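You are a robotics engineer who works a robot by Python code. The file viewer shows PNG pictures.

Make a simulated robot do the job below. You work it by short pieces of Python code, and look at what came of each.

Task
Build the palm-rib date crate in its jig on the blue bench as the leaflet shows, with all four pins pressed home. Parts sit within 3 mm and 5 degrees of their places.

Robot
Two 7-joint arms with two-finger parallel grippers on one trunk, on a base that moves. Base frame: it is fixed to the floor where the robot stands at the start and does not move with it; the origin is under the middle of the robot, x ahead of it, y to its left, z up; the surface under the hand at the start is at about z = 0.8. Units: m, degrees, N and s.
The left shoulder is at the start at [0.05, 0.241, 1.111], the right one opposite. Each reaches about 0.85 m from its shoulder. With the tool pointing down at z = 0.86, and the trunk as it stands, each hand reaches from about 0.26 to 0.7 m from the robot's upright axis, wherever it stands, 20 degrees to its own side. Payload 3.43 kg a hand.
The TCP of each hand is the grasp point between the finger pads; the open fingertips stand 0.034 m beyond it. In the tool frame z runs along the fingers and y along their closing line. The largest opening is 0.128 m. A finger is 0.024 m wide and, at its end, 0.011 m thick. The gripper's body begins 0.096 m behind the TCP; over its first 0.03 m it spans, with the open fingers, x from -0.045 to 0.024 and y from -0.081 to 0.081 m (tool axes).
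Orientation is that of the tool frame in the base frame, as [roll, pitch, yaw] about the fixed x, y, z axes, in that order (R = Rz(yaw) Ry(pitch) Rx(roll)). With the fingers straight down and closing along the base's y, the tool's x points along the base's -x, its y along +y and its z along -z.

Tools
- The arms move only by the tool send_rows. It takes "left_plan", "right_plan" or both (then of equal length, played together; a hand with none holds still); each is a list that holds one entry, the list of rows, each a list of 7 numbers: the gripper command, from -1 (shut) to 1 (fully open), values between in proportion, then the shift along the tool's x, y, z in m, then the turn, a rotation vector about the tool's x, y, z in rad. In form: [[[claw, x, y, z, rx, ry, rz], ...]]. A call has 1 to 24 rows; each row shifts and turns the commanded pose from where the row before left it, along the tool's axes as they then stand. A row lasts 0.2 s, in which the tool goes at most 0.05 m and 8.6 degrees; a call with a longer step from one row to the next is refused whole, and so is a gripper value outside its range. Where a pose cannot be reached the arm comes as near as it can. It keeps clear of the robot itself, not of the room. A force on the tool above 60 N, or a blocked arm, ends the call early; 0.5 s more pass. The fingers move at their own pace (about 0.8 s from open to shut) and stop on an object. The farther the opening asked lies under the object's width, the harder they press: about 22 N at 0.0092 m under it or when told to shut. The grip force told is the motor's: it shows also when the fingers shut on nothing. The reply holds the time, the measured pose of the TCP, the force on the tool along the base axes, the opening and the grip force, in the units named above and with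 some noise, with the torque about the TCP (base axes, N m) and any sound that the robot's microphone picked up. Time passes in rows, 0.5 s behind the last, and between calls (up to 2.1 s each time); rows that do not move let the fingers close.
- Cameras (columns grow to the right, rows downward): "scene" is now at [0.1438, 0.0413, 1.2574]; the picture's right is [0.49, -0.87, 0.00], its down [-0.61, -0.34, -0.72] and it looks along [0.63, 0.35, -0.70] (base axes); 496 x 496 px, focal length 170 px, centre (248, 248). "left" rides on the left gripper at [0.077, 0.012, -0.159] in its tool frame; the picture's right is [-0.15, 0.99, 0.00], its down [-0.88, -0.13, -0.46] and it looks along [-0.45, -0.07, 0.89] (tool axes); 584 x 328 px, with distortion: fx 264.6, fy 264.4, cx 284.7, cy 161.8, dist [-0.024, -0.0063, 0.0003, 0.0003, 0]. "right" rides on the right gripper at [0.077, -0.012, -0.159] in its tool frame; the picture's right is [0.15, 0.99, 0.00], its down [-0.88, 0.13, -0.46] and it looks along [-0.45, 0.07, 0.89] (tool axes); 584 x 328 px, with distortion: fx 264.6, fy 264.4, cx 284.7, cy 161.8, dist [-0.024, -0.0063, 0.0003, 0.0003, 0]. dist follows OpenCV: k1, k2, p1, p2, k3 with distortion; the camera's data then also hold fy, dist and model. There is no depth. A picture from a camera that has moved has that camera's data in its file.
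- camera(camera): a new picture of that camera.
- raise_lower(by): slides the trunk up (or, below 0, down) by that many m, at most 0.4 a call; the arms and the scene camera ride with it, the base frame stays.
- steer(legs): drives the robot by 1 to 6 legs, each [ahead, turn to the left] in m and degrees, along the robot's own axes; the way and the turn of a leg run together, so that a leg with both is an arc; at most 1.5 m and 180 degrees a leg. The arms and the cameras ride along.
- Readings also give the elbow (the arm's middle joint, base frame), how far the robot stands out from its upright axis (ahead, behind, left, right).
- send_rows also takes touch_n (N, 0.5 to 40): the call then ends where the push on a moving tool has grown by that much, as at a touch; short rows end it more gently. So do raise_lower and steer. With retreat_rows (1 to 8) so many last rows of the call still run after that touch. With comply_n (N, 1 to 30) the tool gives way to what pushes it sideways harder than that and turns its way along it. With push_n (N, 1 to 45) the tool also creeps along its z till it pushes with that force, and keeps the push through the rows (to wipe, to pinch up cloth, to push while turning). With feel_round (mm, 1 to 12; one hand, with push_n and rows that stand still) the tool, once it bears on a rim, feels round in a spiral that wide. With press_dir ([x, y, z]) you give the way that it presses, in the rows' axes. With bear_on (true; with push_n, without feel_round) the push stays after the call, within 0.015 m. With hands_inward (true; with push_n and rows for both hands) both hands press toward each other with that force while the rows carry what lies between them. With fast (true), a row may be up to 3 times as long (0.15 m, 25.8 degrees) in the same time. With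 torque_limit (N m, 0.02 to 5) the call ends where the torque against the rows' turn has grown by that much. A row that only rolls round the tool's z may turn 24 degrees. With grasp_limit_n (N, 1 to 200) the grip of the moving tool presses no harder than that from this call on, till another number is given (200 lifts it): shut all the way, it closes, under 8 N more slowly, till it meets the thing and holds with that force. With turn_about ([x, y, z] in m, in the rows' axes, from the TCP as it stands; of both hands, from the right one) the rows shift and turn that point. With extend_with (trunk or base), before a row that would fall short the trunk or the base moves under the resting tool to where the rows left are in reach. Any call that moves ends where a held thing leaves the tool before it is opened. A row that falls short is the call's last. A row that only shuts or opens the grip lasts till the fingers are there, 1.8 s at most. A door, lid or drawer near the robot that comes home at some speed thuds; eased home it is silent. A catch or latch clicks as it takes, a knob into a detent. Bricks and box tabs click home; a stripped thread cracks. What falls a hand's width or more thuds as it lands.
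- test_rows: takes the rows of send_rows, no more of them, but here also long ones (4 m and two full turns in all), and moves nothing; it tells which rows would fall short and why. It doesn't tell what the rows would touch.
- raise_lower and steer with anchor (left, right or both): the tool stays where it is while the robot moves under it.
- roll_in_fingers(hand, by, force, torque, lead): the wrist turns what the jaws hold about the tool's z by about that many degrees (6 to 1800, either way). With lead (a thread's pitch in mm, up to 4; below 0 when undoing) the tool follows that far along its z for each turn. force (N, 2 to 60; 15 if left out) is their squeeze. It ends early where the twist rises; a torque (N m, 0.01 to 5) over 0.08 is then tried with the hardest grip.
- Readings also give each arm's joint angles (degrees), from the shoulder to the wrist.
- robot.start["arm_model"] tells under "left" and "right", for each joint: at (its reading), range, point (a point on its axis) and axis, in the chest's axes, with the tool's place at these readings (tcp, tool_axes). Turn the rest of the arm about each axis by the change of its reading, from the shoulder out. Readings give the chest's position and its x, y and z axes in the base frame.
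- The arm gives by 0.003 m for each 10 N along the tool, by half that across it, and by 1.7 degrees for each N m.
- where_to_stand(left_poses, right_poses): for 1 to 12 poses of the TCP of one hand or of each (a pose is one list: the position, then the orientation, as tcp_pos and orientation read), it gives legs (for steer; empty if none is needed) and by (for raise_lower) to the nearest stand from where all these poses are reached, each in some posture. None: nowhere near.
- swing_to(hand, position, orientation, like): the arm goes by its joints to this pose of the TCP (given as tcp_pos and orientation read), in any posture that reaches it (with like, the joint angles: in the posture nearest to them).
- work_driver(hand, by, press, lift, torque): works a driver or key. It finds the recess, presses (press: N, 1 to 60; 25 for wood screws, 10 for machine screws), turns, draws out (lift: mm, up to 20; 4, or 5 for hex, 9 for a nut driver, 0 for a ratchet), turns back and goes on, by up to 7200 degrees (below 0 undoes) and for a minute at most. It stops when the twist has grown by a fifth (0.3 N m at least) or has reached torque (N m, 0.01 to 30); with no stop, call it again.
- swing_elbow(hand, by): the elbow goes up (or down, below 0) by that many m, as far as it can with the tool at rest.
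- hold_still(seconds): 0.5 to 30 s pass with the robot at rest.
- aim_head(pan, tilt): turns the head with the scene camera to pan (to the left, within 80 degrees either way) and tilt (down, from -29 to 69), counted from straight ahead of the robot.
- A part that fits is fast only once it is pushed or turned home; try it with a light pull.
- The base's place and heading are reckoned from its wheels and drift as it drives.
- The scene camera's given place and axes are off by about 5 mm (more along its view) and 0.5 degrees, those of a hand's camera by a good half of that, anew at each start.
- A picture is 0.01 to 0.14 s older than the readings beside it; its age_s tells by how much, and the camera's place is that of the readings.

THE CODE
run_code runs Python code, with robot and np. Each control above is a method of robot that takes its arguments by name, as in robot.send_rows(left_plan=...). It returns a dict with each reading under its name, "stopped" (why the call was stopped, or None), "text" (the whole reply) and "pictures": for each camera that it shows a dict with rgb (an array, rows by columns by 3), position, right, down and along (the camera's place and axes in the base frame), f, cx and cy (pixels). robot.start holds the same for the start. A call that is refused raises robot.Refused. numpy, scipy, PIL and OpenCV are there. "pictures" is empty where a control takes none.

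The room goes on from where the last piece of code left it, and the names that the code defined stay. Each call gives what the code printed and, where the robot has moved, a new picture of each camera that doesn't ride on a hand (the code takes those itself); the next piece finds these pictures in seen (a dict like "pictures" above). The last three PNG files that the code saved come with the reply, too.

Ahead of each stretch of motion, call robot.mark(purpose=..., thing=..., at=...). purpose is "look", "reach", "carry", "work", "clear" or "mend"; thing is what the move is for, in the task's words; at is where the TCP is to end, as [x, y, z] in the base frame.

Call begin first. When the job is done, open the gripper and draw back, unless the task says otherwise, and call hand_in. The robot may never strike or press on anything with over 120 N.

Request:
begin()

```text
The code runs in /workdir/runs/start0.
t: 0.0
left_tcp_pos: [0.375, 0.4762, 1.1021]
left_orientation: [-179.9, -0.1, 179.9]
left_force: [0.3, -0.5, 0.1]
left_wrist_torque: [-0.02, 0.03, 0.01]
left_finger_gap: 0.128
left_gripper_force: 0.0
left_joint angles: [-5.8, 119.2, 20.3, 89.7, 119.8, -102.1, 9.7]
left_elbow: [0.085, 0.5094, 1.2651]
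right_tcp_pos: [0.4405, 0.0029, 1.1052]
right_orientation: [-179.9, 0.0, 179.9]
right_force: [-0.9, -0.6, -0.2]
right_wrist_torque: [-0.02, -0.01, 0.02]
right_finger_gap: 0.1282
right_gripper_force: 0.1
right_joint angles: [109.2, 5.8, -72.7, 72.8, -76.1, 113.3, -107.1]
right_elbow: [0.3412, -0.2528, 1.2191]
trunk travel left (down, up): [-0.282, 0.119]
robot x, y, heading: [0.0013, -0.0013, 0.2]
stands out: [0.485, 0.28, 0.573, 0.321]
chest position: [0.001, 0.0002, 1.1113]
chest axes: [[1.0, 0.0, 0.0], [0.0, 1.0, 0.0], [0.0, 0.0, 1.0]]
head pan, tilt: [29.2, 44.1]
at 0 s; pictures: scene
```

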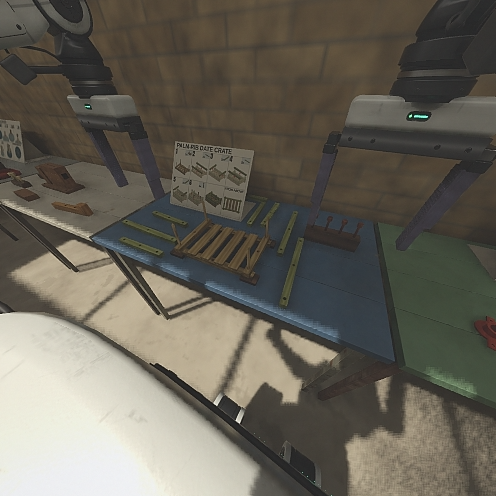

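```python
from PIL import Image
import cv2, json
def save(p,name,scale=2,crop=None):
    im=Image.fromarray(np.asarray(p['rgb']).astype(np.uint8))
    if crop: im=im.crop(crop)
    im=im.resize((int(im.width*scale),int(im.height*scale)),Image.LANCZOS)
    im.save(name)
print(robot.start.keys())
print(robot.start['arm_model'])
S=robot.camera(camera='scene')['pictures']['scene']
L=robot.camera(camera='left')['pictures']['left']
Rr=robot.camera(camera='right')['pictures']['right']
for p in (S,L,Rr): print({k:v for k,v in p.items() if k!='rgb'})
save(S,'s.png',4,(80,120,400,380)); save(L,'l.png',2.5); save(Rr,'r.png',2.5)
```

```text
dict_keys(['stopped', 'text', 't', 'left_tcp_pos', 'left_orientation', 'left_force', 'left_wrist_torque', 'left_finger_gap', 'left_gripper_force', 'left_joint angles', 'left_elbow', 'right_tcp_pos', 'right_orientation', 'right_force', 'right_wrist_torque', 'right_finger_gap', 'right_gripper_force', 'right_joint angles', 'right_elbow', 'trunk travel left (down, up)', 'robot x, y, heading', 'stands out', 'chest position', 'chest axes', 'head pan, tilt', 'pictures', 'arm_model'])
{'left': {'at': [-5.79, 119.22, 20.29, 89.69, 119.8, -102.08, 9.68], 'range': [[-66.0, 170.0], [-23.0, 147.0], [-147.0, 147.0], [2.0, 144.0], [-164.0, 164.0], [-115.0, 115.0], [-172.0, 172.0]], 'point': [[0.05, 0.1768, 0.0], [0.05, 0.2412, 0.0], [0.0546, 0.3223, 0.0452], [0.0845, 0.5083, 0.1547], [0.178, 0.51, 0.1844], [0.3746, 0.4764, 0.2271], [0.3746, 0.4763, 0.1721]], 'axis': [[0.0, -1.0, 0.0], [0.9949, 0.0, -0.1009], [-0.0493, -0.8728, -0.4856], [0.2624, 0.4578, -0.8494], [-0.964, 0.1645, -0.209], [-0.1686, -0.9857, 0.0018], [0.0004, 0.0017, 1.0]], 'slides': [False, False, False, False, False, False, False], 'tcp': [0.3745, 0.476, -0.0089], 'tool_axes': [[-1.0, 0.0004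, 0.0004], [0.0004, 1.0, -0.0017], [-0.0004, -0.0017, -1.0]]}, 'right': {'at': [109.18, 5.78, -72.7, 72.84, -76.13, 113.26, -107.14], 'range': [[-66.0, 170.0], [-23.0, 147.0], [-147.0, 147.0], [2.0, 144.0], [-164.0, 164.0], [-115.0, 115.0], [-172.0, 172.0]], 'point': [[0.05, -0.1767, 0.0], [0.05, -0.2411, 0.0], [0.1374, -0.2505, 0.0304], [0.3412, -0.2534, 0.1076], [0.3851, -0.1766, 0.1499], [0.4404, 0.0024, 0.2305], [0.4404, 0.0024, 0.1755]], 'axis': [[0.0, -1.0, 0.0], [0.3286, 0.0, -0.9445], [0.9397, -0.1008, 0.3269], [-0.342, -0.2959, 0.8919], [0.2707, 0.8779, 0.395], [-0.9556, 0.2946, 0.0001], [-0.0001, 0.0001, -1.0]], 'slides': [False, False, False, False, False, False, False], 'tcp': [0.4404, 0.0025, -0.0055], 'tool_axes': [[-1.0, -0.0001, 0.0001], [-0.0001, 1.0, 0.0001], [-0.0001, 0.0001, -1.0]]}}
{'position': array([0.1438, 0.0413, 1.2574]), 'right': array([ 0.4879, -0.8729,  0.    ]), 'down': array([-0.6071, -0.3393, -0.7186]), 'along': array([ 0.6272,  0.3505, -0.6955]), 'f': 170.0, 'cx': 248.0, 'cy': 248.0, 'age_s': 0.033}
{'position': array([0.2976, 0.488 , 1.2591]), 'right': array([ 1.470e-01,  9.892e-01, -2.000e-04]), 'down': array([ 0.8808, -0.1308,  0.4551]), 'along': array([ 0.4502, -0.067 , -0.8904]), 'f': 264.6, 'cx': 284.7, 'cy': 161.8, 'fy': 264.4, 'dist': array([-0.024 , -0.0063,  0.0003,  0.0003,  0.    ]), 'model': 'radial', 'age_s': 0.025}
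{'position': array([ 0.3648, -0.009 ,  1.2637]), 'right': array([-0.1469,  0.9891,  0.0026]), 'down': array([0.8808, 0.1297, 0.4552]), 'along': array([ 0.4499,  0.0692, -0.8903]), 'f': 264.6, 'cx': 284.7, 'cy': 161.8, 'fy': 264.4, 'dist': array([-0.024 , -0.0063,  0.0003,  0.0003,  0.    ]), 'model': 'radial', 'age_s': 0.034}
at 0 s; pictures: s.png, l.png, r.png
```

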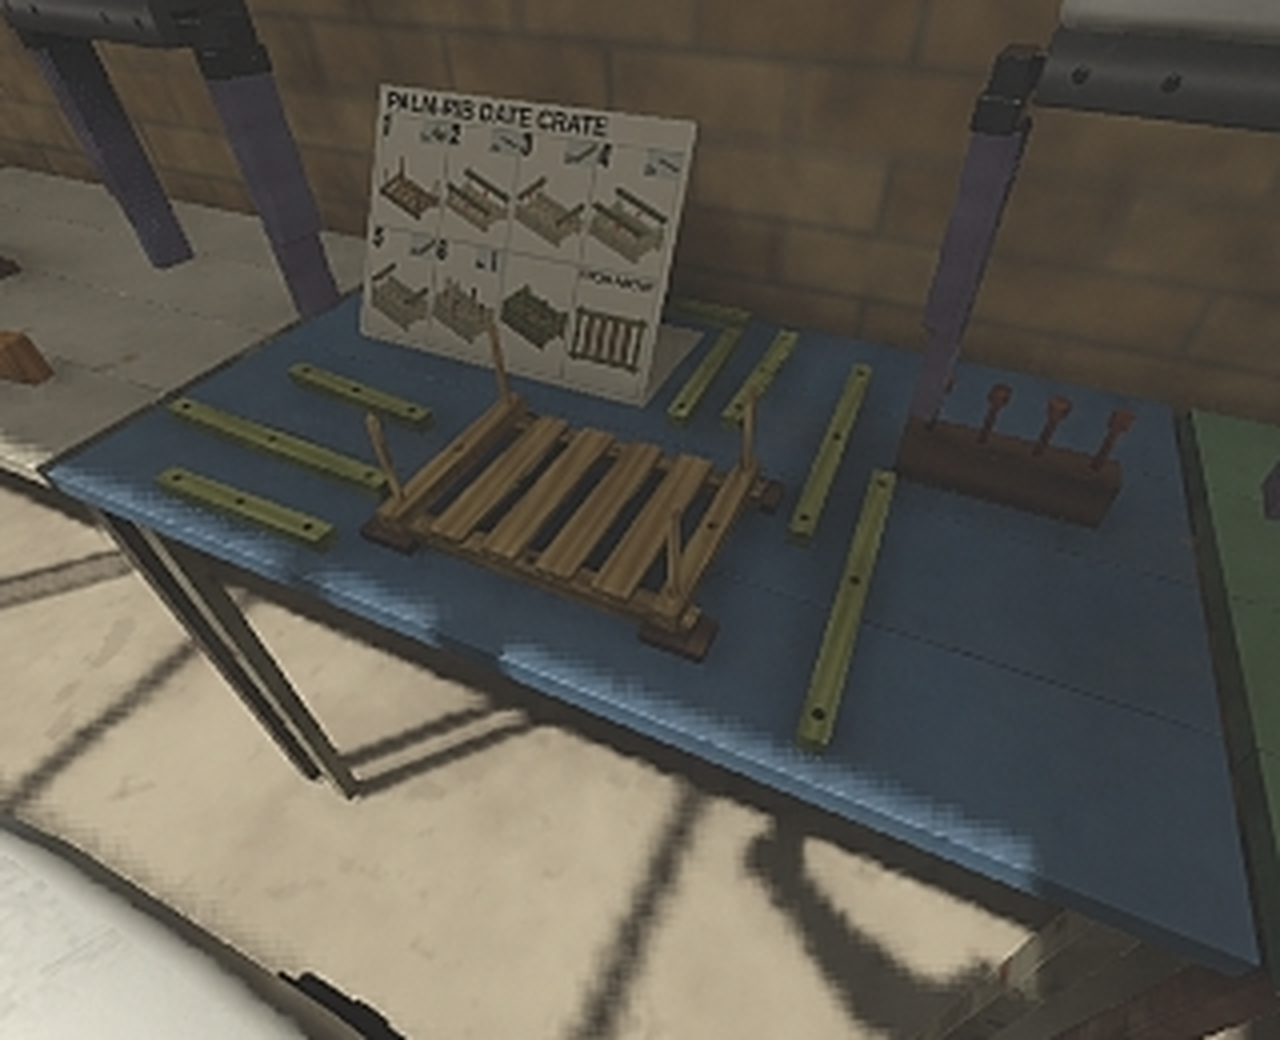

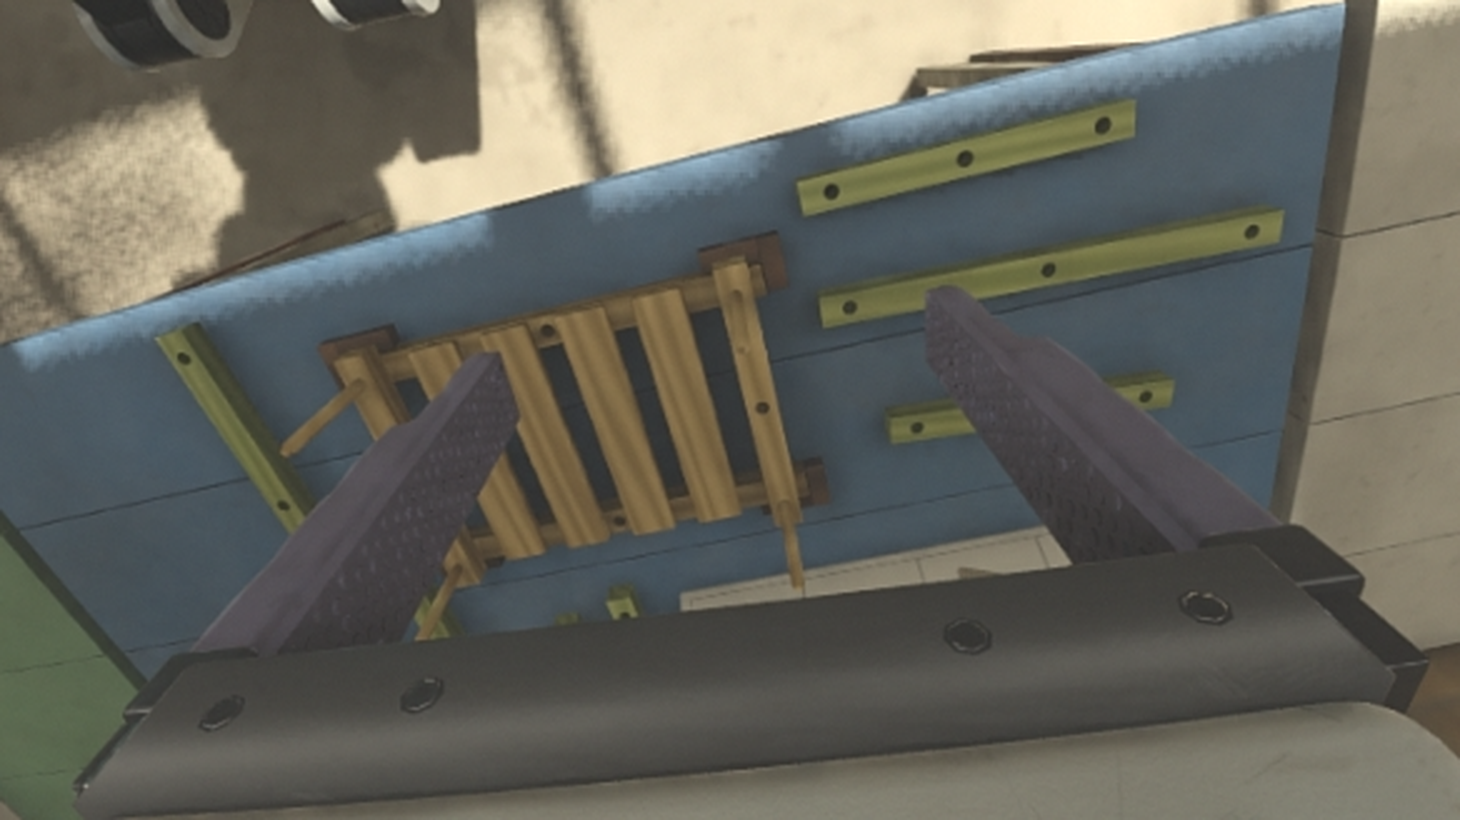

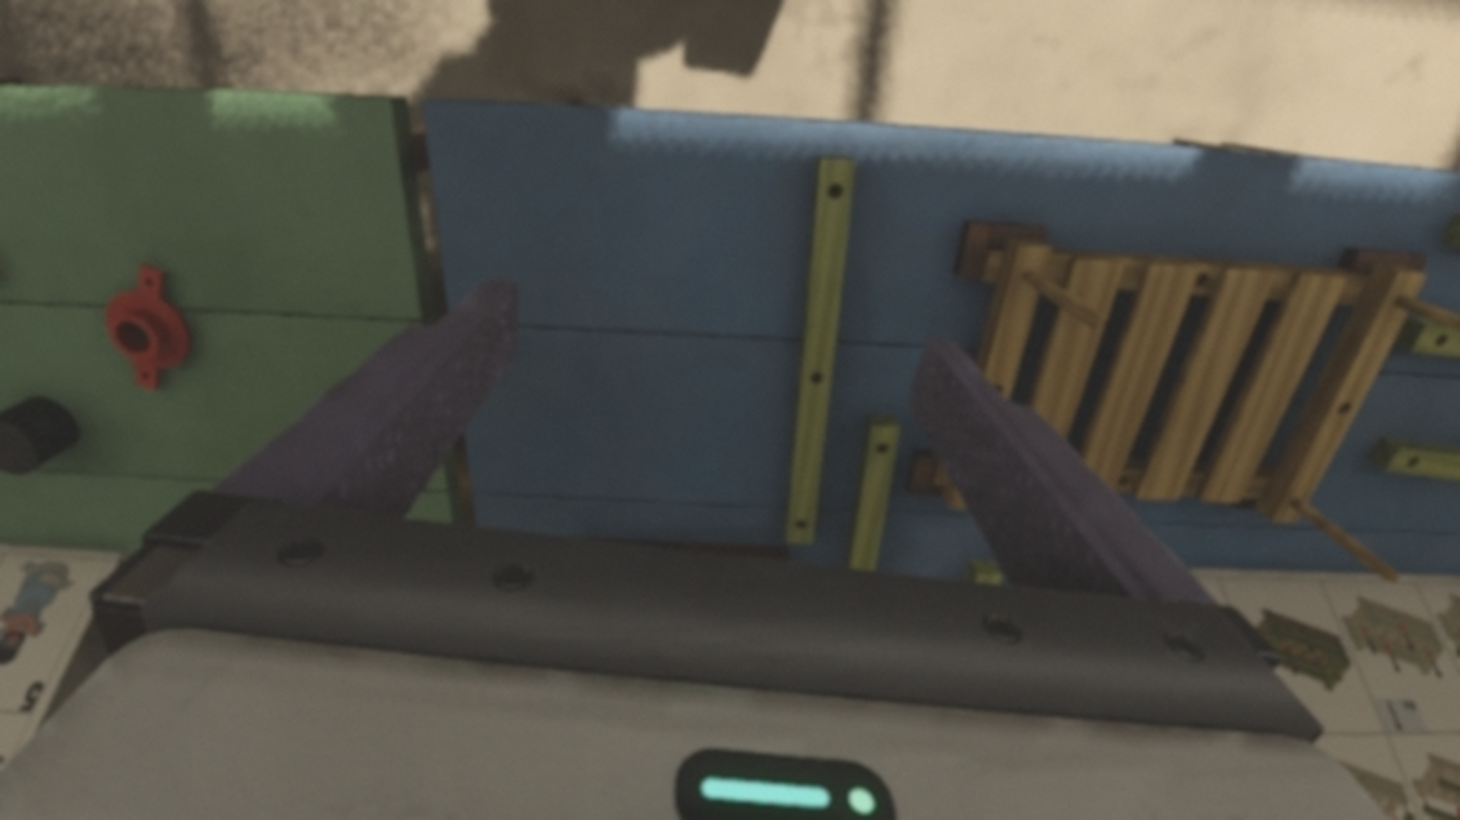

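```python
from scipy.spatial.transform import Rotation as Rot
def camR(p): return np.array([p['right'],p['down'],p['along']],float)  # world->cam rows
def proj(p,X):
    X=np.asarray(X,float); c=(X-np.asarray(p['position']))@camR(p).T
    x=c[...,0]/c[...,2]; y=c[...,1]/c[...,2]
    if 'dist' in p:
        k1,k2,p1,p2,k3=p['dist']; r2=x*x+y*y; g=1+k1*r2+k2*r2**2+k3*r2**3
        x,y=x*g+2*p1*x*y+p2*(r2+2*x*x), y*g+p1*(r2+2*y*y)+2*p2*x*y
    return np.stack([p['f']*x+p['cx'],p.get('fy',p['f'])*y+p['cy']],-1)
def ray(p,uv):
    uv=np.asarray(uv,float)
    x=(uv[...,0]-p['cx'])/p['f']; y=(uv[...,1]-p['cy'])/p.get('fy',p['f'])
    if 'dist' in p:
        k1,k2,p1,p2,k3=p['dist']; x0,y0=x.copy(),y.copy()
        for _ in range(20):
            r2=x*x+y*y; g=1+k1*r2+k2*r2**2+k3*r2**3
            x,y=(x0-2*p1*x*y-p2*(r2+2*x*x))/g,(y0-p1*(r2+2*y*y)-2*p2*x*y)/g
    d=np.stack([x,y,np.ones_like(x)],-1)@np.linalg.inv(camR(p)).T
    return d/np.linalg.norm(d,axis=-1,keepdims=True)
def onz(p,uv,z):
    d=ray(p,uv); o=np.asarray(p['position'])
    return o+d*((z-o[2])/d[...,2])[...,None]
def tri(obs):
    A=np.zeros((3,3));b=np.zeros(3)
    for p,uv in obs:
        d=ray(p,uv);M=np.eye(3)-np.outer(d,d);A+=M;b+=M@p['position']
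    X=np.linalg.solve(A,b)
    return X,[np.round(proj(p,X)-uv,1) for p,uv in obs]
def grab(cam,n=1):
    ps=[robot.camera(camera=cam)['pictures'][cam] for _ in range(n)]
    p=dict(ps[-1]); p['rgb']=np.mean([np.asarray(q['rgb'],float) for q in ps],0)
    for k in ('position','right','down','along'): p[k]=np.mean([q[k] for q in ps],0)
    return p
def warp(p,X):
    uv=proj(p,X).astype(np.float32)
    return cv2.remap(np.asarray(p['rgb'],np.float32),uv[...,0],uv[...,1],cv2.INTER_CUBIC)
def topview(p,z,xr,yr,res=0.001,grid=0.05,gain=1.3):
    xs=np.arange(xr[1],xr[0],-res); ys=np.arange(yr[1],yr[0],-res)
    X=np.stack([*np.meshgrid(xs,ys,indexing='ij'),np.full((len(xs),len(ys)),z)],-1)
    im=np.clip(warp(p,X)*gain,0,255).astype(np.uint8).copy()
    if grid:
        for gx in np.arange(np.ceil(xr[0]/grid)*grid,xr[1],grid):
            r=int(round((xr[1]-gx)/res)); cv2.line(im,(0,r),(12,r),(255,255,0),1); cv2.putText(im,'%.2f'%gx,(14,r+4),0,0.4,(255,255,0),1)
            for gy in np.arange(np.ceil(yr[0]/grid)*grid,yr[1],grid):
                c=int(round((yr[1]-gy)/res)); cv2.circle(im,(c,r),1,(255,255,255),-1)
        for gy in np.arange(np.ceil(yr[0]/grid)*grid,yr[1],grid):
            c=int(round((yr[1]-gy)/res)); cv2.line(im,(c,0),(c,10),(255,255,0),1); cv2.putText(im,'%.2f'%gy,(c-14,22),0,0.4,(255,255,0),1)
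    return im
S0=grab('scene',12); L0=grab('left',8); R0=grab('right',8)
r=robot.camera(camera='scene'); print(r['text'])
Image.fromarray(topview(S0,0.81,(0.25,0.95),(-0.2,0.9),0.0008)).save('t.png')
save(S0,'s.png',13,(165,135,260,225))
```

```text
taken
at 0 s; pictures: t.png, s.png
```

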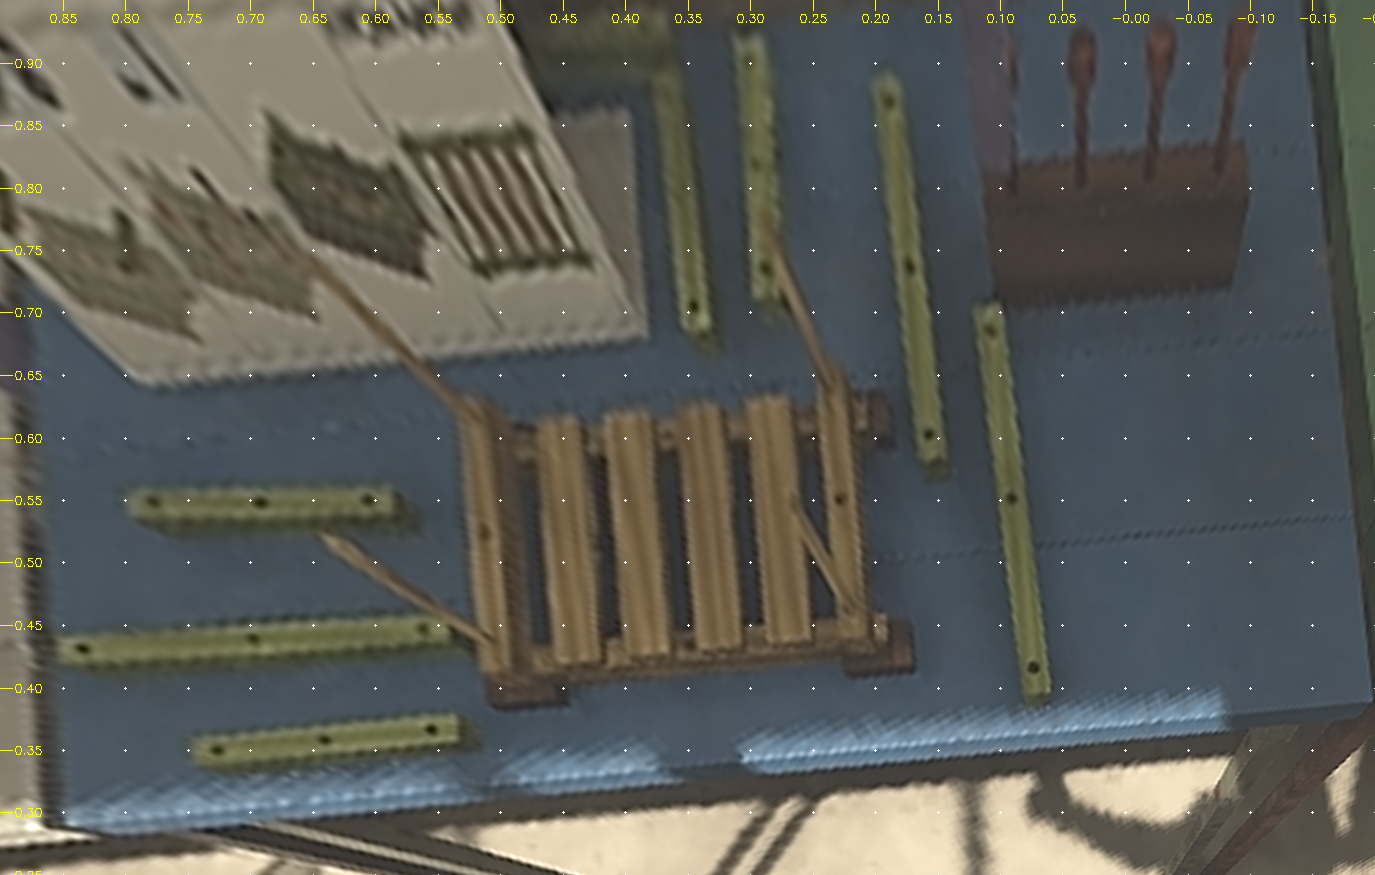

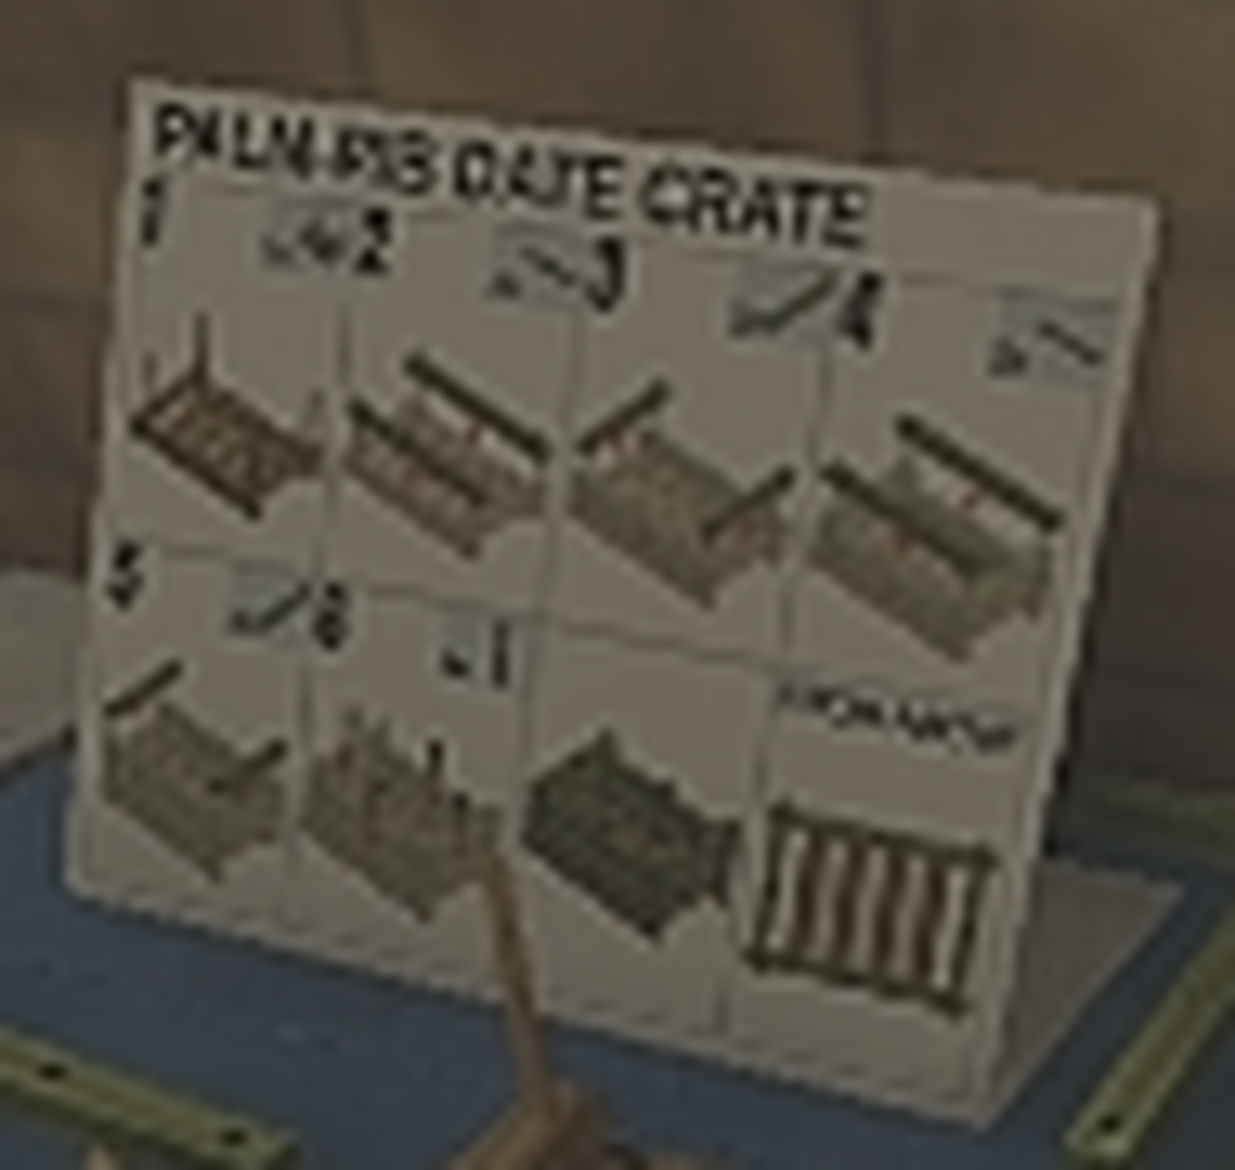

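```python
def darkc(p,uv,r=4):
    g=np.asarray(p['rgb'],float)[...,:2].mean(-1)
    u,v=uv
    for _ in range(5):
        ui,vi=int(round(u)),int(round(v))
        U,V=np.meshgrid(np.arange(ui-r-1,ui+r+2),np.arange(vi-r-1,vi+r+2))
        w=g[V,U]; d=np.hypot(U-u,V-v)
        bg=np.median(w[(d>r-1)&(d<=r+0.5)]); mn=w[d<=r].min()
        ww=np.clip(mn+0.7*(bg-mn)-w,0,None)*(d<=r)
        u,v=(ww*U).sum()/ww.sum(),(ww*V).sum()/ww.sum()
    return np.array([u,v])
def l2(u,v,s=2.5): return np.array([(u+.5)/s-.5,(v+.5)/s-.5])
for (lu,lv),(x,y) in [((831,191),(0.367,0.555)),((965,158),(0.358,0.64)),((1103,125),(0.35,0.726)),((850,307),(0.448,0.561)),((1048,270),(0.44,0.698)),((1252,232),(0.431,0.834)),((917,427),(0.55,0.606)),((1145,397),(0.549,0.778))]:
    a=darkc(L0,l2(lu,lv),4); b=darkc(S0,proj(S0,[x,y,0.81]),2)
    X,e=tri([(L0,a),(S0,b)]); print(np.round(X,4),e)
for (lu,lv),(x,y) in [((835,190),(0.416,0.073)),((816,377),(0.552,0.09)),((800,524),(0.687,0.108)),((881,447),(0.602,0.157))]:
    a=darkc(R0,l2(lu,lv),4); b=darkc(S0,proj(S0,[x,y,0.81]),2)
    X,e=tri([(R0,a),(S0,b)]); print(np.round(X,4),e)
print('LR')
for a,b in [((762,408),(1344,408)),((547,331),(1203,277)),((850,307),(1440,339)),((917,427),(1412,461)),((619,521),(1126,481))]:
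    X,e=tri([(L0,darkc(L0,l2(*a),3)),(R0,darkc(R0,l2(*b),3))]); print(np.round(X,4),e)
def s4(u,v): return np.array([80+(u+.5)/4-.5,120+(v+.5)/4-.5])
print('tips')
print(tri([(L0,l2(284,453)),(R0,l2(1096,321)),(S0,s4(676,510))]))
print(tri([(L0,l2(798,587)),(R0,l2(1396,577)),(S0,s4(490,322))]))
print(tri([(L0,l2(744,350)),(S0,s4(370,413))]))
save(S0,'s.png',2.5)
save(S0,'s2.png',12,(230,185,370,260))
```

```text
[0.3739 0.5562 0.8085] [array([ 0.8, -4. ]), array([ 1.6, -1. ])]
[0.3662 0.6441 0.806 ] [array([ 1.2, -4.1]), array([ 1.6, -0.8])]
[0.3582 0.7328 0.8045] [array([ 1.6, -4.1]), array([ 1.7, -0.7])]
[0.4551 0.5636 0.8088] [array([ 0.7, -3.7]), array([ 1.3, -1. ])]
[0.4488 0.7033 0.8067] [array([ 1. , -3.7]), array([ 1.4, -0.8])]
[0.4425 0.846  0.8027] [array([ 1.5, -3.6]), array([ 1.4, -0.6])]
[0.5604 0.6098 0.8083] [array([ 0.5, -3.4]), array([ 1. , -1.1])]
[0.5598 0.7833 0.8101] [array([ 0.6, -2.8]), array([ 0.9, -0.7])]
[0.4235 0.0793 0.8012] [array([-3. , -1.5]), array([-1.4, -1.4])]
[0.5596 0.0963 0.8046] [array([-2.4, -1.3]), array([-1.1, -1.1])]
[0.6972 0.1141 0.8034] [array([-2. , -1.3]), array([-0.9, -0.9])]
[0.6153 0.1644 0.8004] [array([-2. , -1.2]), array([-0.8, -0.9])]
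LR
[0.5145 0.4912 0.8394] [array([-0.3, -1. ]), array([0., 1.])]
[0.4422 0.3487 0.8214] [array([-0.1, -0.4]), array([-0.1,  0.4])]
[0.4564 0.56   0.8187] [array([-0.2, -0.9]), array([-0.1,  0.9])]
[0.5587 0.6054 0.8194] [array([-0.3, -1.1]), array([0.1, 1.1])]
[0.6086 0.3645 0.8228] [array([-0.3, -1.1]), array([0.1, 1.2])]
tips
(array([0.45334256, 0.21128541, 0.92784376]), [array([ 0.5, -3.7]), array([-2.3, -0.6]), array([ 0.3, -2.2])])
(array([0.59645415, 0.49969916, 0.92951129]), [array([ 0.2, -3.7]), array([-0.5,  0. ]), array([ 0.6, -1.3])])
(array([0.42995939, 0.48616045, 0.92646796]), [array([ 0.6, -3.6]), array([ 1.1, -1. ])])
at 0 s; pictures: s.png, s2.png
```

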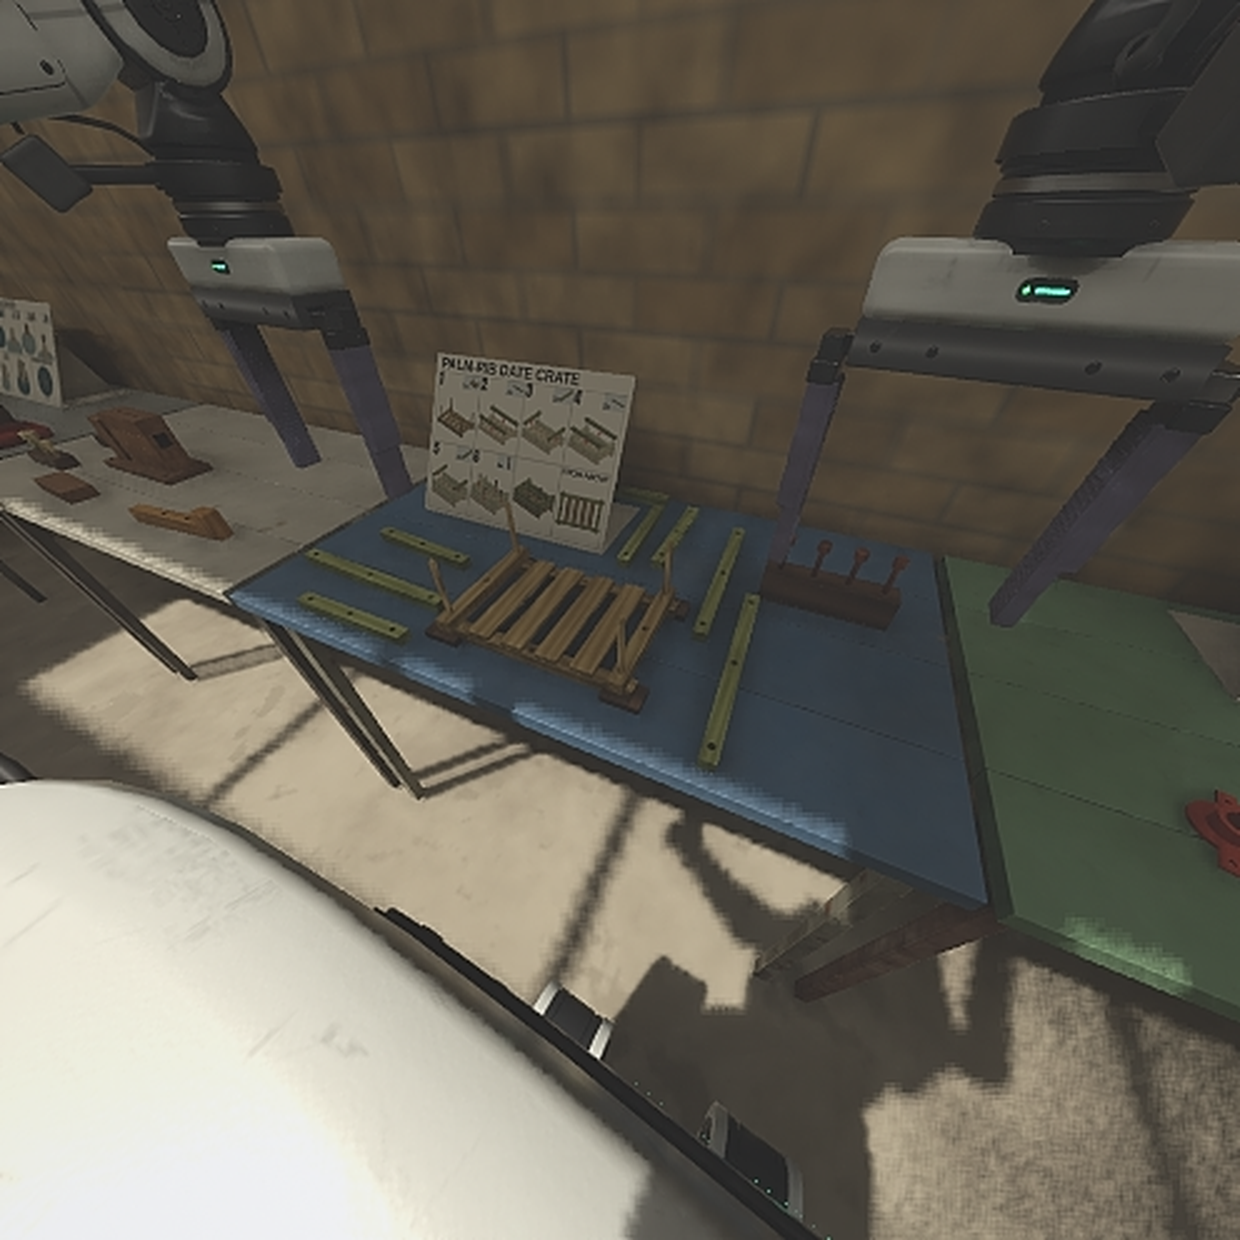

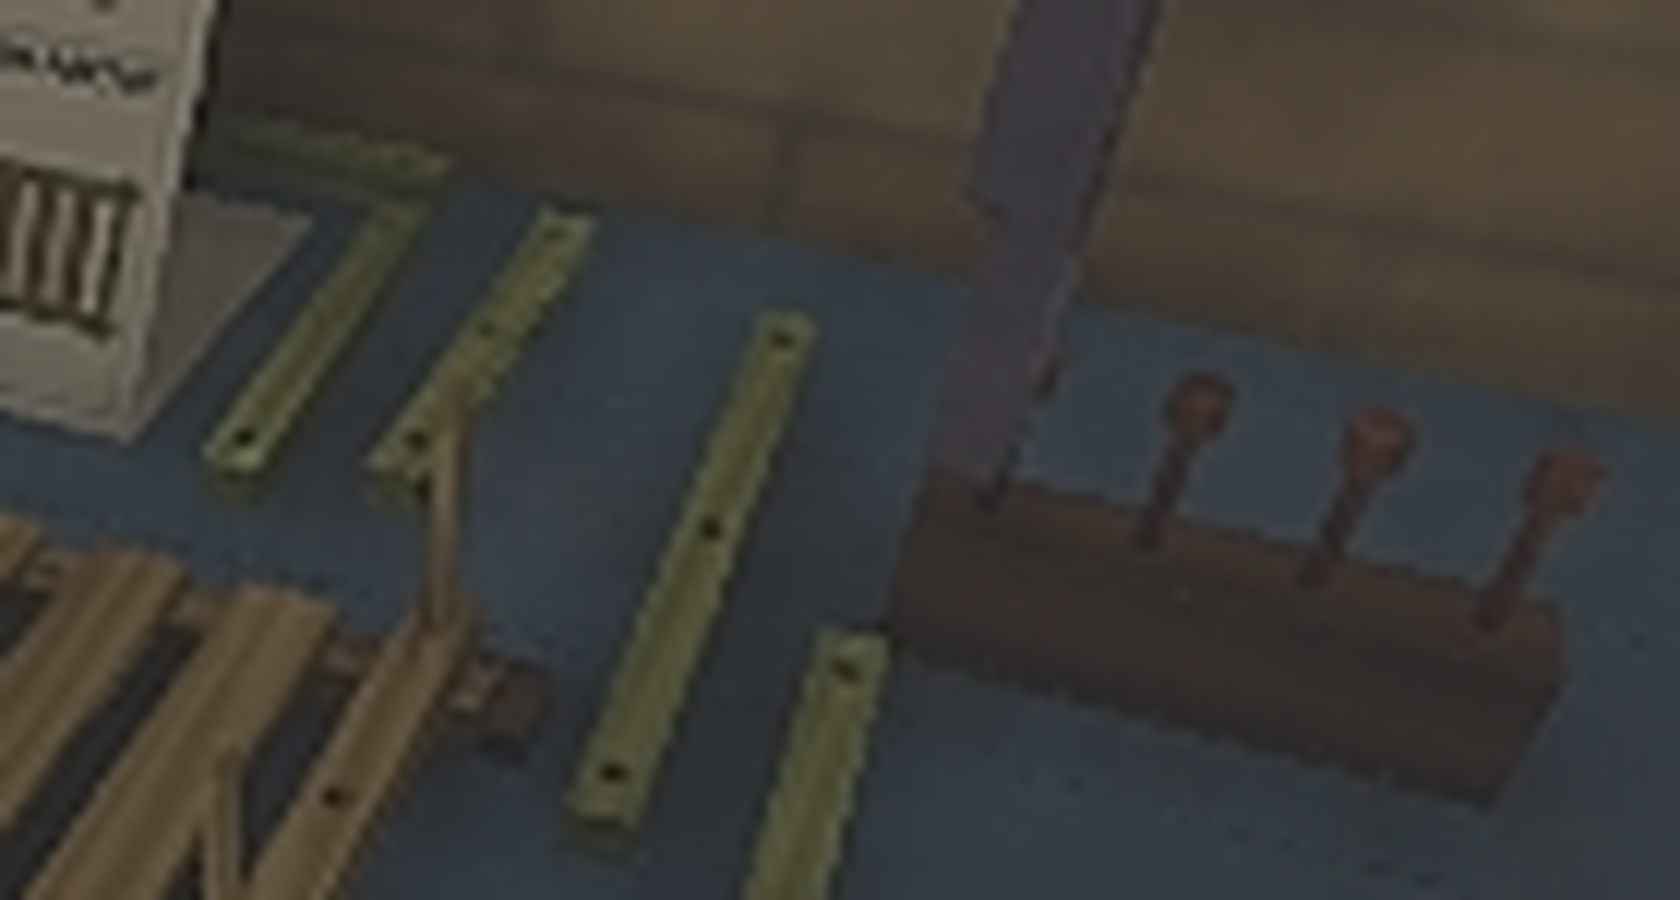

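```python
from scipy.optimize import least_squares
def s13(u,v): return np.array([165+(u+.5)/13-.5,135+(v+.5)/13-.5])
def s12(u,v): return np.array([230+(u+.5)/12-.5,185+(v+.5)/12-.5])
Rb=Rot.from_euler('z',5,degrees=True).as_matrix()
def uvz(X): return np.round(np.asarray(X)@Rb,3)
zt=0.79
bl=onz(S0,s13(62,885),zt); br=onz(S0,s13(985,1128),zt)
print('leaflet bottom',uvz(bl),uvz(br))
e=(bl-br)/np.linalg.norm(bl-br)
for b,uv in ((bl,s13(130,78)),(br,s13(1163,200))):
    d=ray(S0,uv); t=((b-S0['position'])@e)/(d@e); print('top',uvz(S0['position']+t*d))
print('stand rear',uvz(onz(S0,s13(1190,882),zt)))
print('rib D end',uvz(onz(S0,s12(445,168),zt+0.016)),uvz(onz(S0,s12(240,130),zt+0.016)))
print('far edge',[uvz(onz(S0,s12(*q),zt)) for q in ((480,185),(900,270),(1660,420))])
print('near edge',[uvz(onz(S0,l2(*q),zt)) for q in ((228,595),(985,900))])
print('legs',[uvz(onz(S0,l2(*q),0)) for q in ((420,797),(762,975),(800,998))])
print('wheels',[np.round(onz(S0,l2(*q),0.08),3) for q in ((555,985),(612,1020),(715,1103),(800,1170))],[np.round(onz(L0,l2(*q),0.08),3) for q in ((140,70),(370,28))])
AM=robot.start['arm_model']
def fk(h,q,full=False):
    m=AM[h]; R=np.eye(3); t=np.zeros(3); pts=[]
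    for i in range(7):
        p=np.array(m['point'][i]); a=np.array(m['axis'][i]); a=a/np.linalg.norm(a)
        pts.append(R@p+t)
        Ri=Rot.from_rotvec(a*np.radians(q[i]-m['at'][i])).as_matrix()
        t=t+R@(p-Ri@p); R=R@Ri
    P=R@np.array(m['tcp'])+t; RR=R@np.array(m['tool_axes']).T
    return (P,RR,pts) if full else (P,RR)
for q4 in (2,10,20,30,40,60,144):
    q=list(AM['right']['at']); q[3]=q4; P,RR,pts=fk('right',q,True); print(q4,np.linalg.norm(pts[5]-pts[1]))
def pose_uv(u,v,z,yaw,pitch=0):
    X=Rb@np.array([u,v,z]); return [*X,180,pitch,yaw+5]
print(robot.where_to_stand(left_poses=[pose_uv(.504,.658,.835,90),pose_uv(.47,.309,.88,270),pose_uv(.419,.606,.835,270)],right_poses=[pose_uv(.755,-.13,.9,180),pose_uv(.80,.222,.835,180),pose_uv(.47,.309,.95,90)])['text'])
```

```text
leaflet bottom [0.736 0.764 0.79 ] [0.738 0.334 0.79 ]
top [0.892 0.765 1.053]
top [0.889 0.334 1.056]
stand rear [0.933 0.333 0.79 ]
rib D end [0.968 0.286 0.806] [0.963 0.386 0.806]
far edge [array([0.988, 0.275, 0.79 ]), array([0.992, 0.082, 0.79 ]), array([ 1.001, -0.216,  0.79 ])]
near edge [array([0.373, 0.856, 0.79 ]), array([ 0.383, -0.241,  0.79 ])]
legs [array([0.398, 0.797, 0.   ]), array([ 0.402, -0.211,  0.   ]), array([ 0.397, -0.295,  0.   ])]
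wheels [array([0.172, 0.216, 0.08 ]), array([0.184, 0.084, 0.08 ]), array([ 0.18 , -0.136,  0.08 ]), array([ 0.179, -0.289,  0.08 ])] [array([ 0.147, -0.436,  0.08 ]), array([ 0.155, -0.035,  0.08 ])]
2 0.6106147753225112
10 0.6111717318758382
20 0.6076829235429556
30 0.5995705656221745
40 0.5868964511808271
60 0.5482831668713665
144 0.2267019459492093
legs: [[0.0, 63.4], [0.3354, 0.0], [0.0, -33.4]]
by: 0.0
at 0 s; pictures: scene
```

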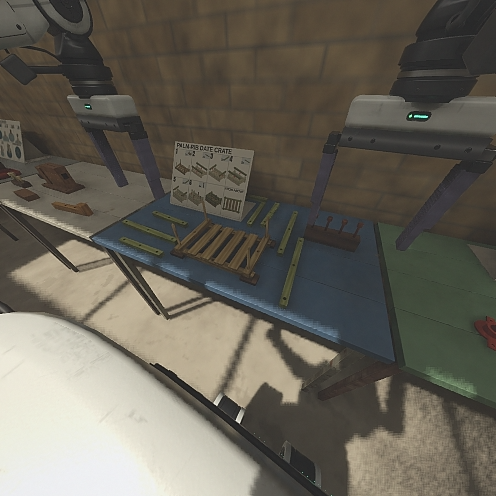

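```python
robot.mark(purpose='look',thing='the way to the blue bench',at=list(robot.start['left_tcp_pos']))
r=robot.aim_head(pan=80,tilt=42); print(r['text'])
S1=grab('scene',8)
save(S1,'s.png',2.5)
```

```text
t: 1.6
left_tcp_pos: [0.375, 0.4762, 1.1021]
left_orientation: [-179.9, -0.1, 179.9]
left_force: [-0.7, 0.2, 0.4]
left_wrist_torque: [0.01, -0.01, -0.01]
left_finger_gap: 0.128
left_gripper_force: 0.2
left_joint angles: [-5.8, 119.2, 20.3, 89.7, 119.8, -102.1, 9.7]
left_elbow: [0.085, 0.5094, 1.2651]
right_tcp_pos: [0.4405, 0.0029, 1.1052]
right_orientation: [-179.9, 0.0, 179.9]
right_force: [-1.1, -0.4, -0.8]
right_wrist_torque: [-0.03, 0.0, -0.01]
right_finger_gap: 0.1282
right_gripper_force: 0.0
right_joint angles: [109.2, 5.8, -72.7, 72.8, -76.1, 113.3, -107.1]
right_elbow: [0.3412, -0.2528, 1.2191]
trunk travel left (down, up): [-0.282, 0.119]
robot x, y, heading: [0.0013, -0.0013, 0.2]
stands out: [0.485, 0.28, 0.573, 0.321]
chest position: [0.001, 0.0002, 1.1113]
chest axes: [[1.0, 0.0, 0.0], [0.0, 1.0, 0.0], [0.0, 0.0, 1.0]]
head pan, tilt: [80.1, 42.0]
at 2 s; pictures: scene, s.png
```

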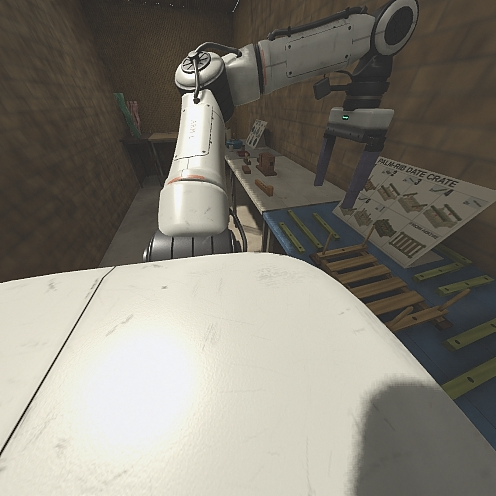

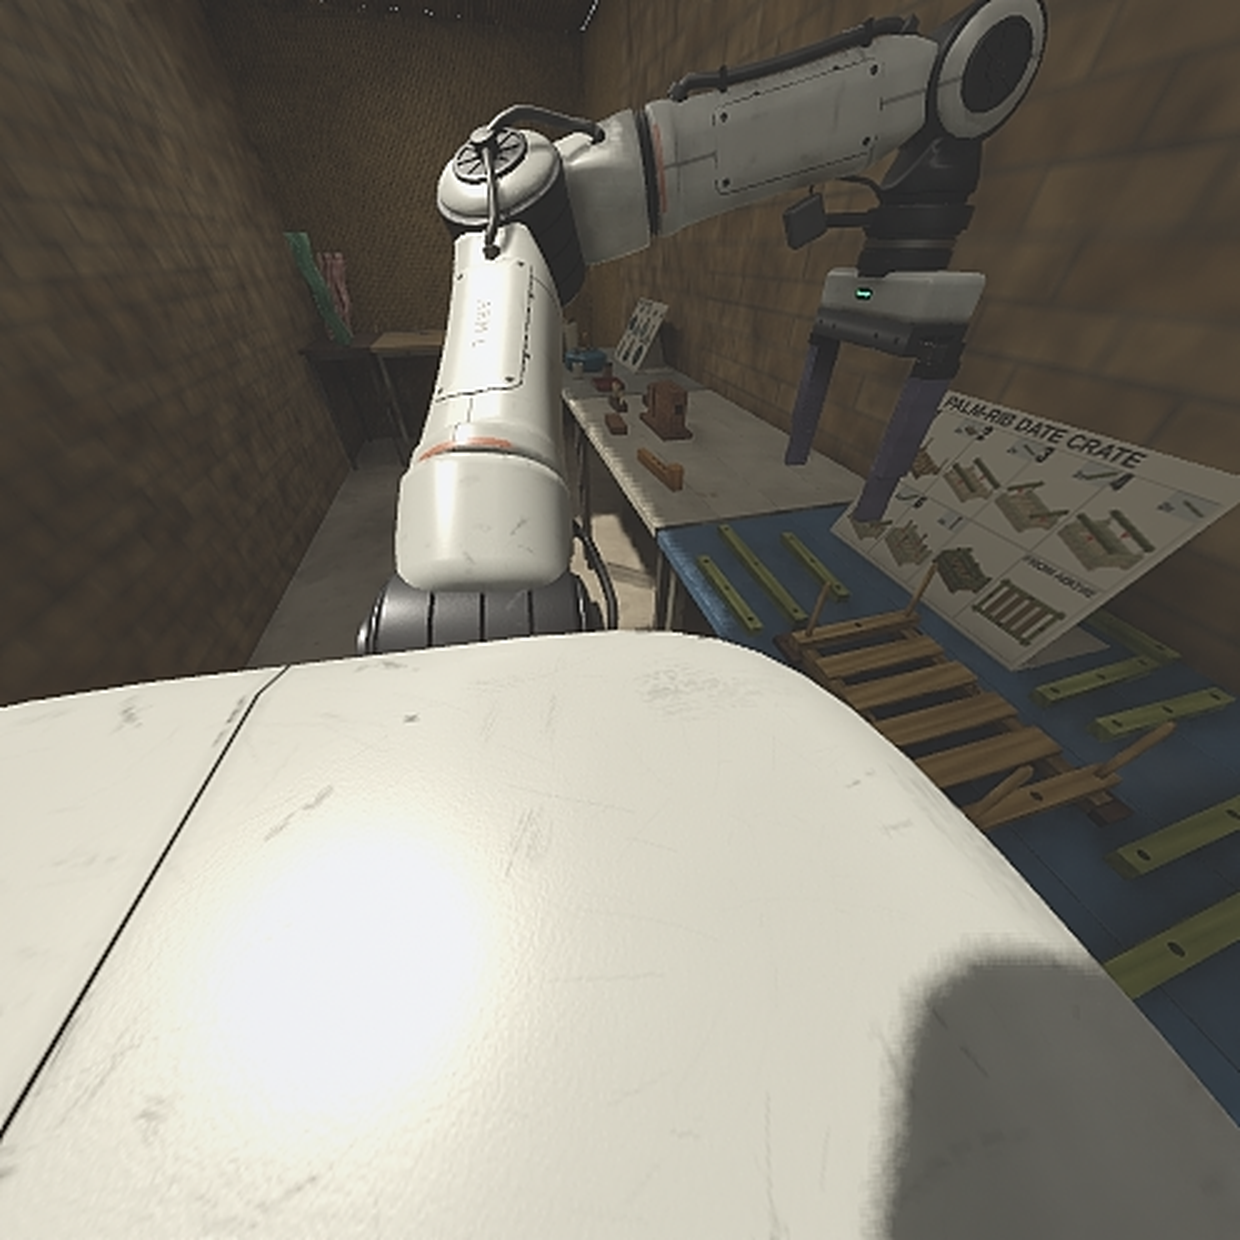

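```python
print([uvz(onz(S1,l2(*q),0)) for q in ((260,640),(300,563),(350,470))])
print('near edge',[uvz(onz(S1,l2(*q),0.795)) for q in ((660,530),(722,635),(570,400))])
print('far edge',[uvz(onz(S1,l2(*q),0.795)) for q in ((712,390),(865,478),(1185,660))])
print(S1['position'])
save(S1,'s.png',8,(320,145,496,300))
def sim(legs,x=0.0013,y=-0.0013,th=0.2):
    out=[]
    for a,t in legs:
        for i in range(40):
            tm=np.radians(th+t/80); x+=a/40*np.cos(tm); y+=a/40*np.sin(tm); th+=t/40; out.append((x,y,th))
    return np.array(out)
for legs in ([[0.0,80],[0.17,0],[0.21,-70]],[[0.0,76],[0.23,0],[0.15,-64]],[[0.03,80],[0.19,0],[0.16,-67]]):
    o=sim(legs); 
    def ext(pt): 
        th=np.radians(o[:,2]); X=np.stack([o[:,0]+pt[0]*np.cos(th)-pt[1]*np.sin(th),o[:,1]+pt[0]*np.sin(th)+pt[1]*np.cos(th),0*th],-1)@Rb; return np.round([X[:,0].min(),X[:,0].max()],3)
    print(legs,uvz([*o[-1,:2],0]),o[-1,2],'Lelbow',ext((0.085,0.575)),'Lhand',ext((0.33,0.56)),'chestR',ext((0.13,-0.17)))
```

```text
[array([-1.05 ,  1.705,  0.   ]), array([-1.05 ,  2.298,  0.   ]), array([-1.037,  3.534,  0.   ])]
near edge [array([0.382, 0.837, 0.795]), array([0.371, 0.503, 0.795]), array([0.364, 1.863, 0.795])]
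far edge [array([0.956, 1.856, 0.795]), array([0.985, 0.952, 0.795]), array([1.012, 0.277, 0.795])]
[0.0848 0.085  1.2605]
[[0.0, 80], [0.17, 0], [0.21, -70]] [0.195 0.29  0.   ] 10.200000000000003 Lelbow [-0.533  0.228] Lhand [-0.456  0.473] chestR [0.123 0.34 ]
[[0.0, 76], [0.23, 0], [0.15, -64]] [0.186 0.306 0.   ] 12.200000000000001 Lelbow [-0.516  0.198] Lhand [-0.423  0.443] chestR [0.122 0.337]
[[0.03, 80], [0.19, 0], [0.16, -67]] [0.185 0.299 0.   ] 13.200000000000074 Lelbow [-0.51   0.187] Lhand [-0.433  0.432] chestR [0.123 0.339]
at 2 s; pictures: s.png
```

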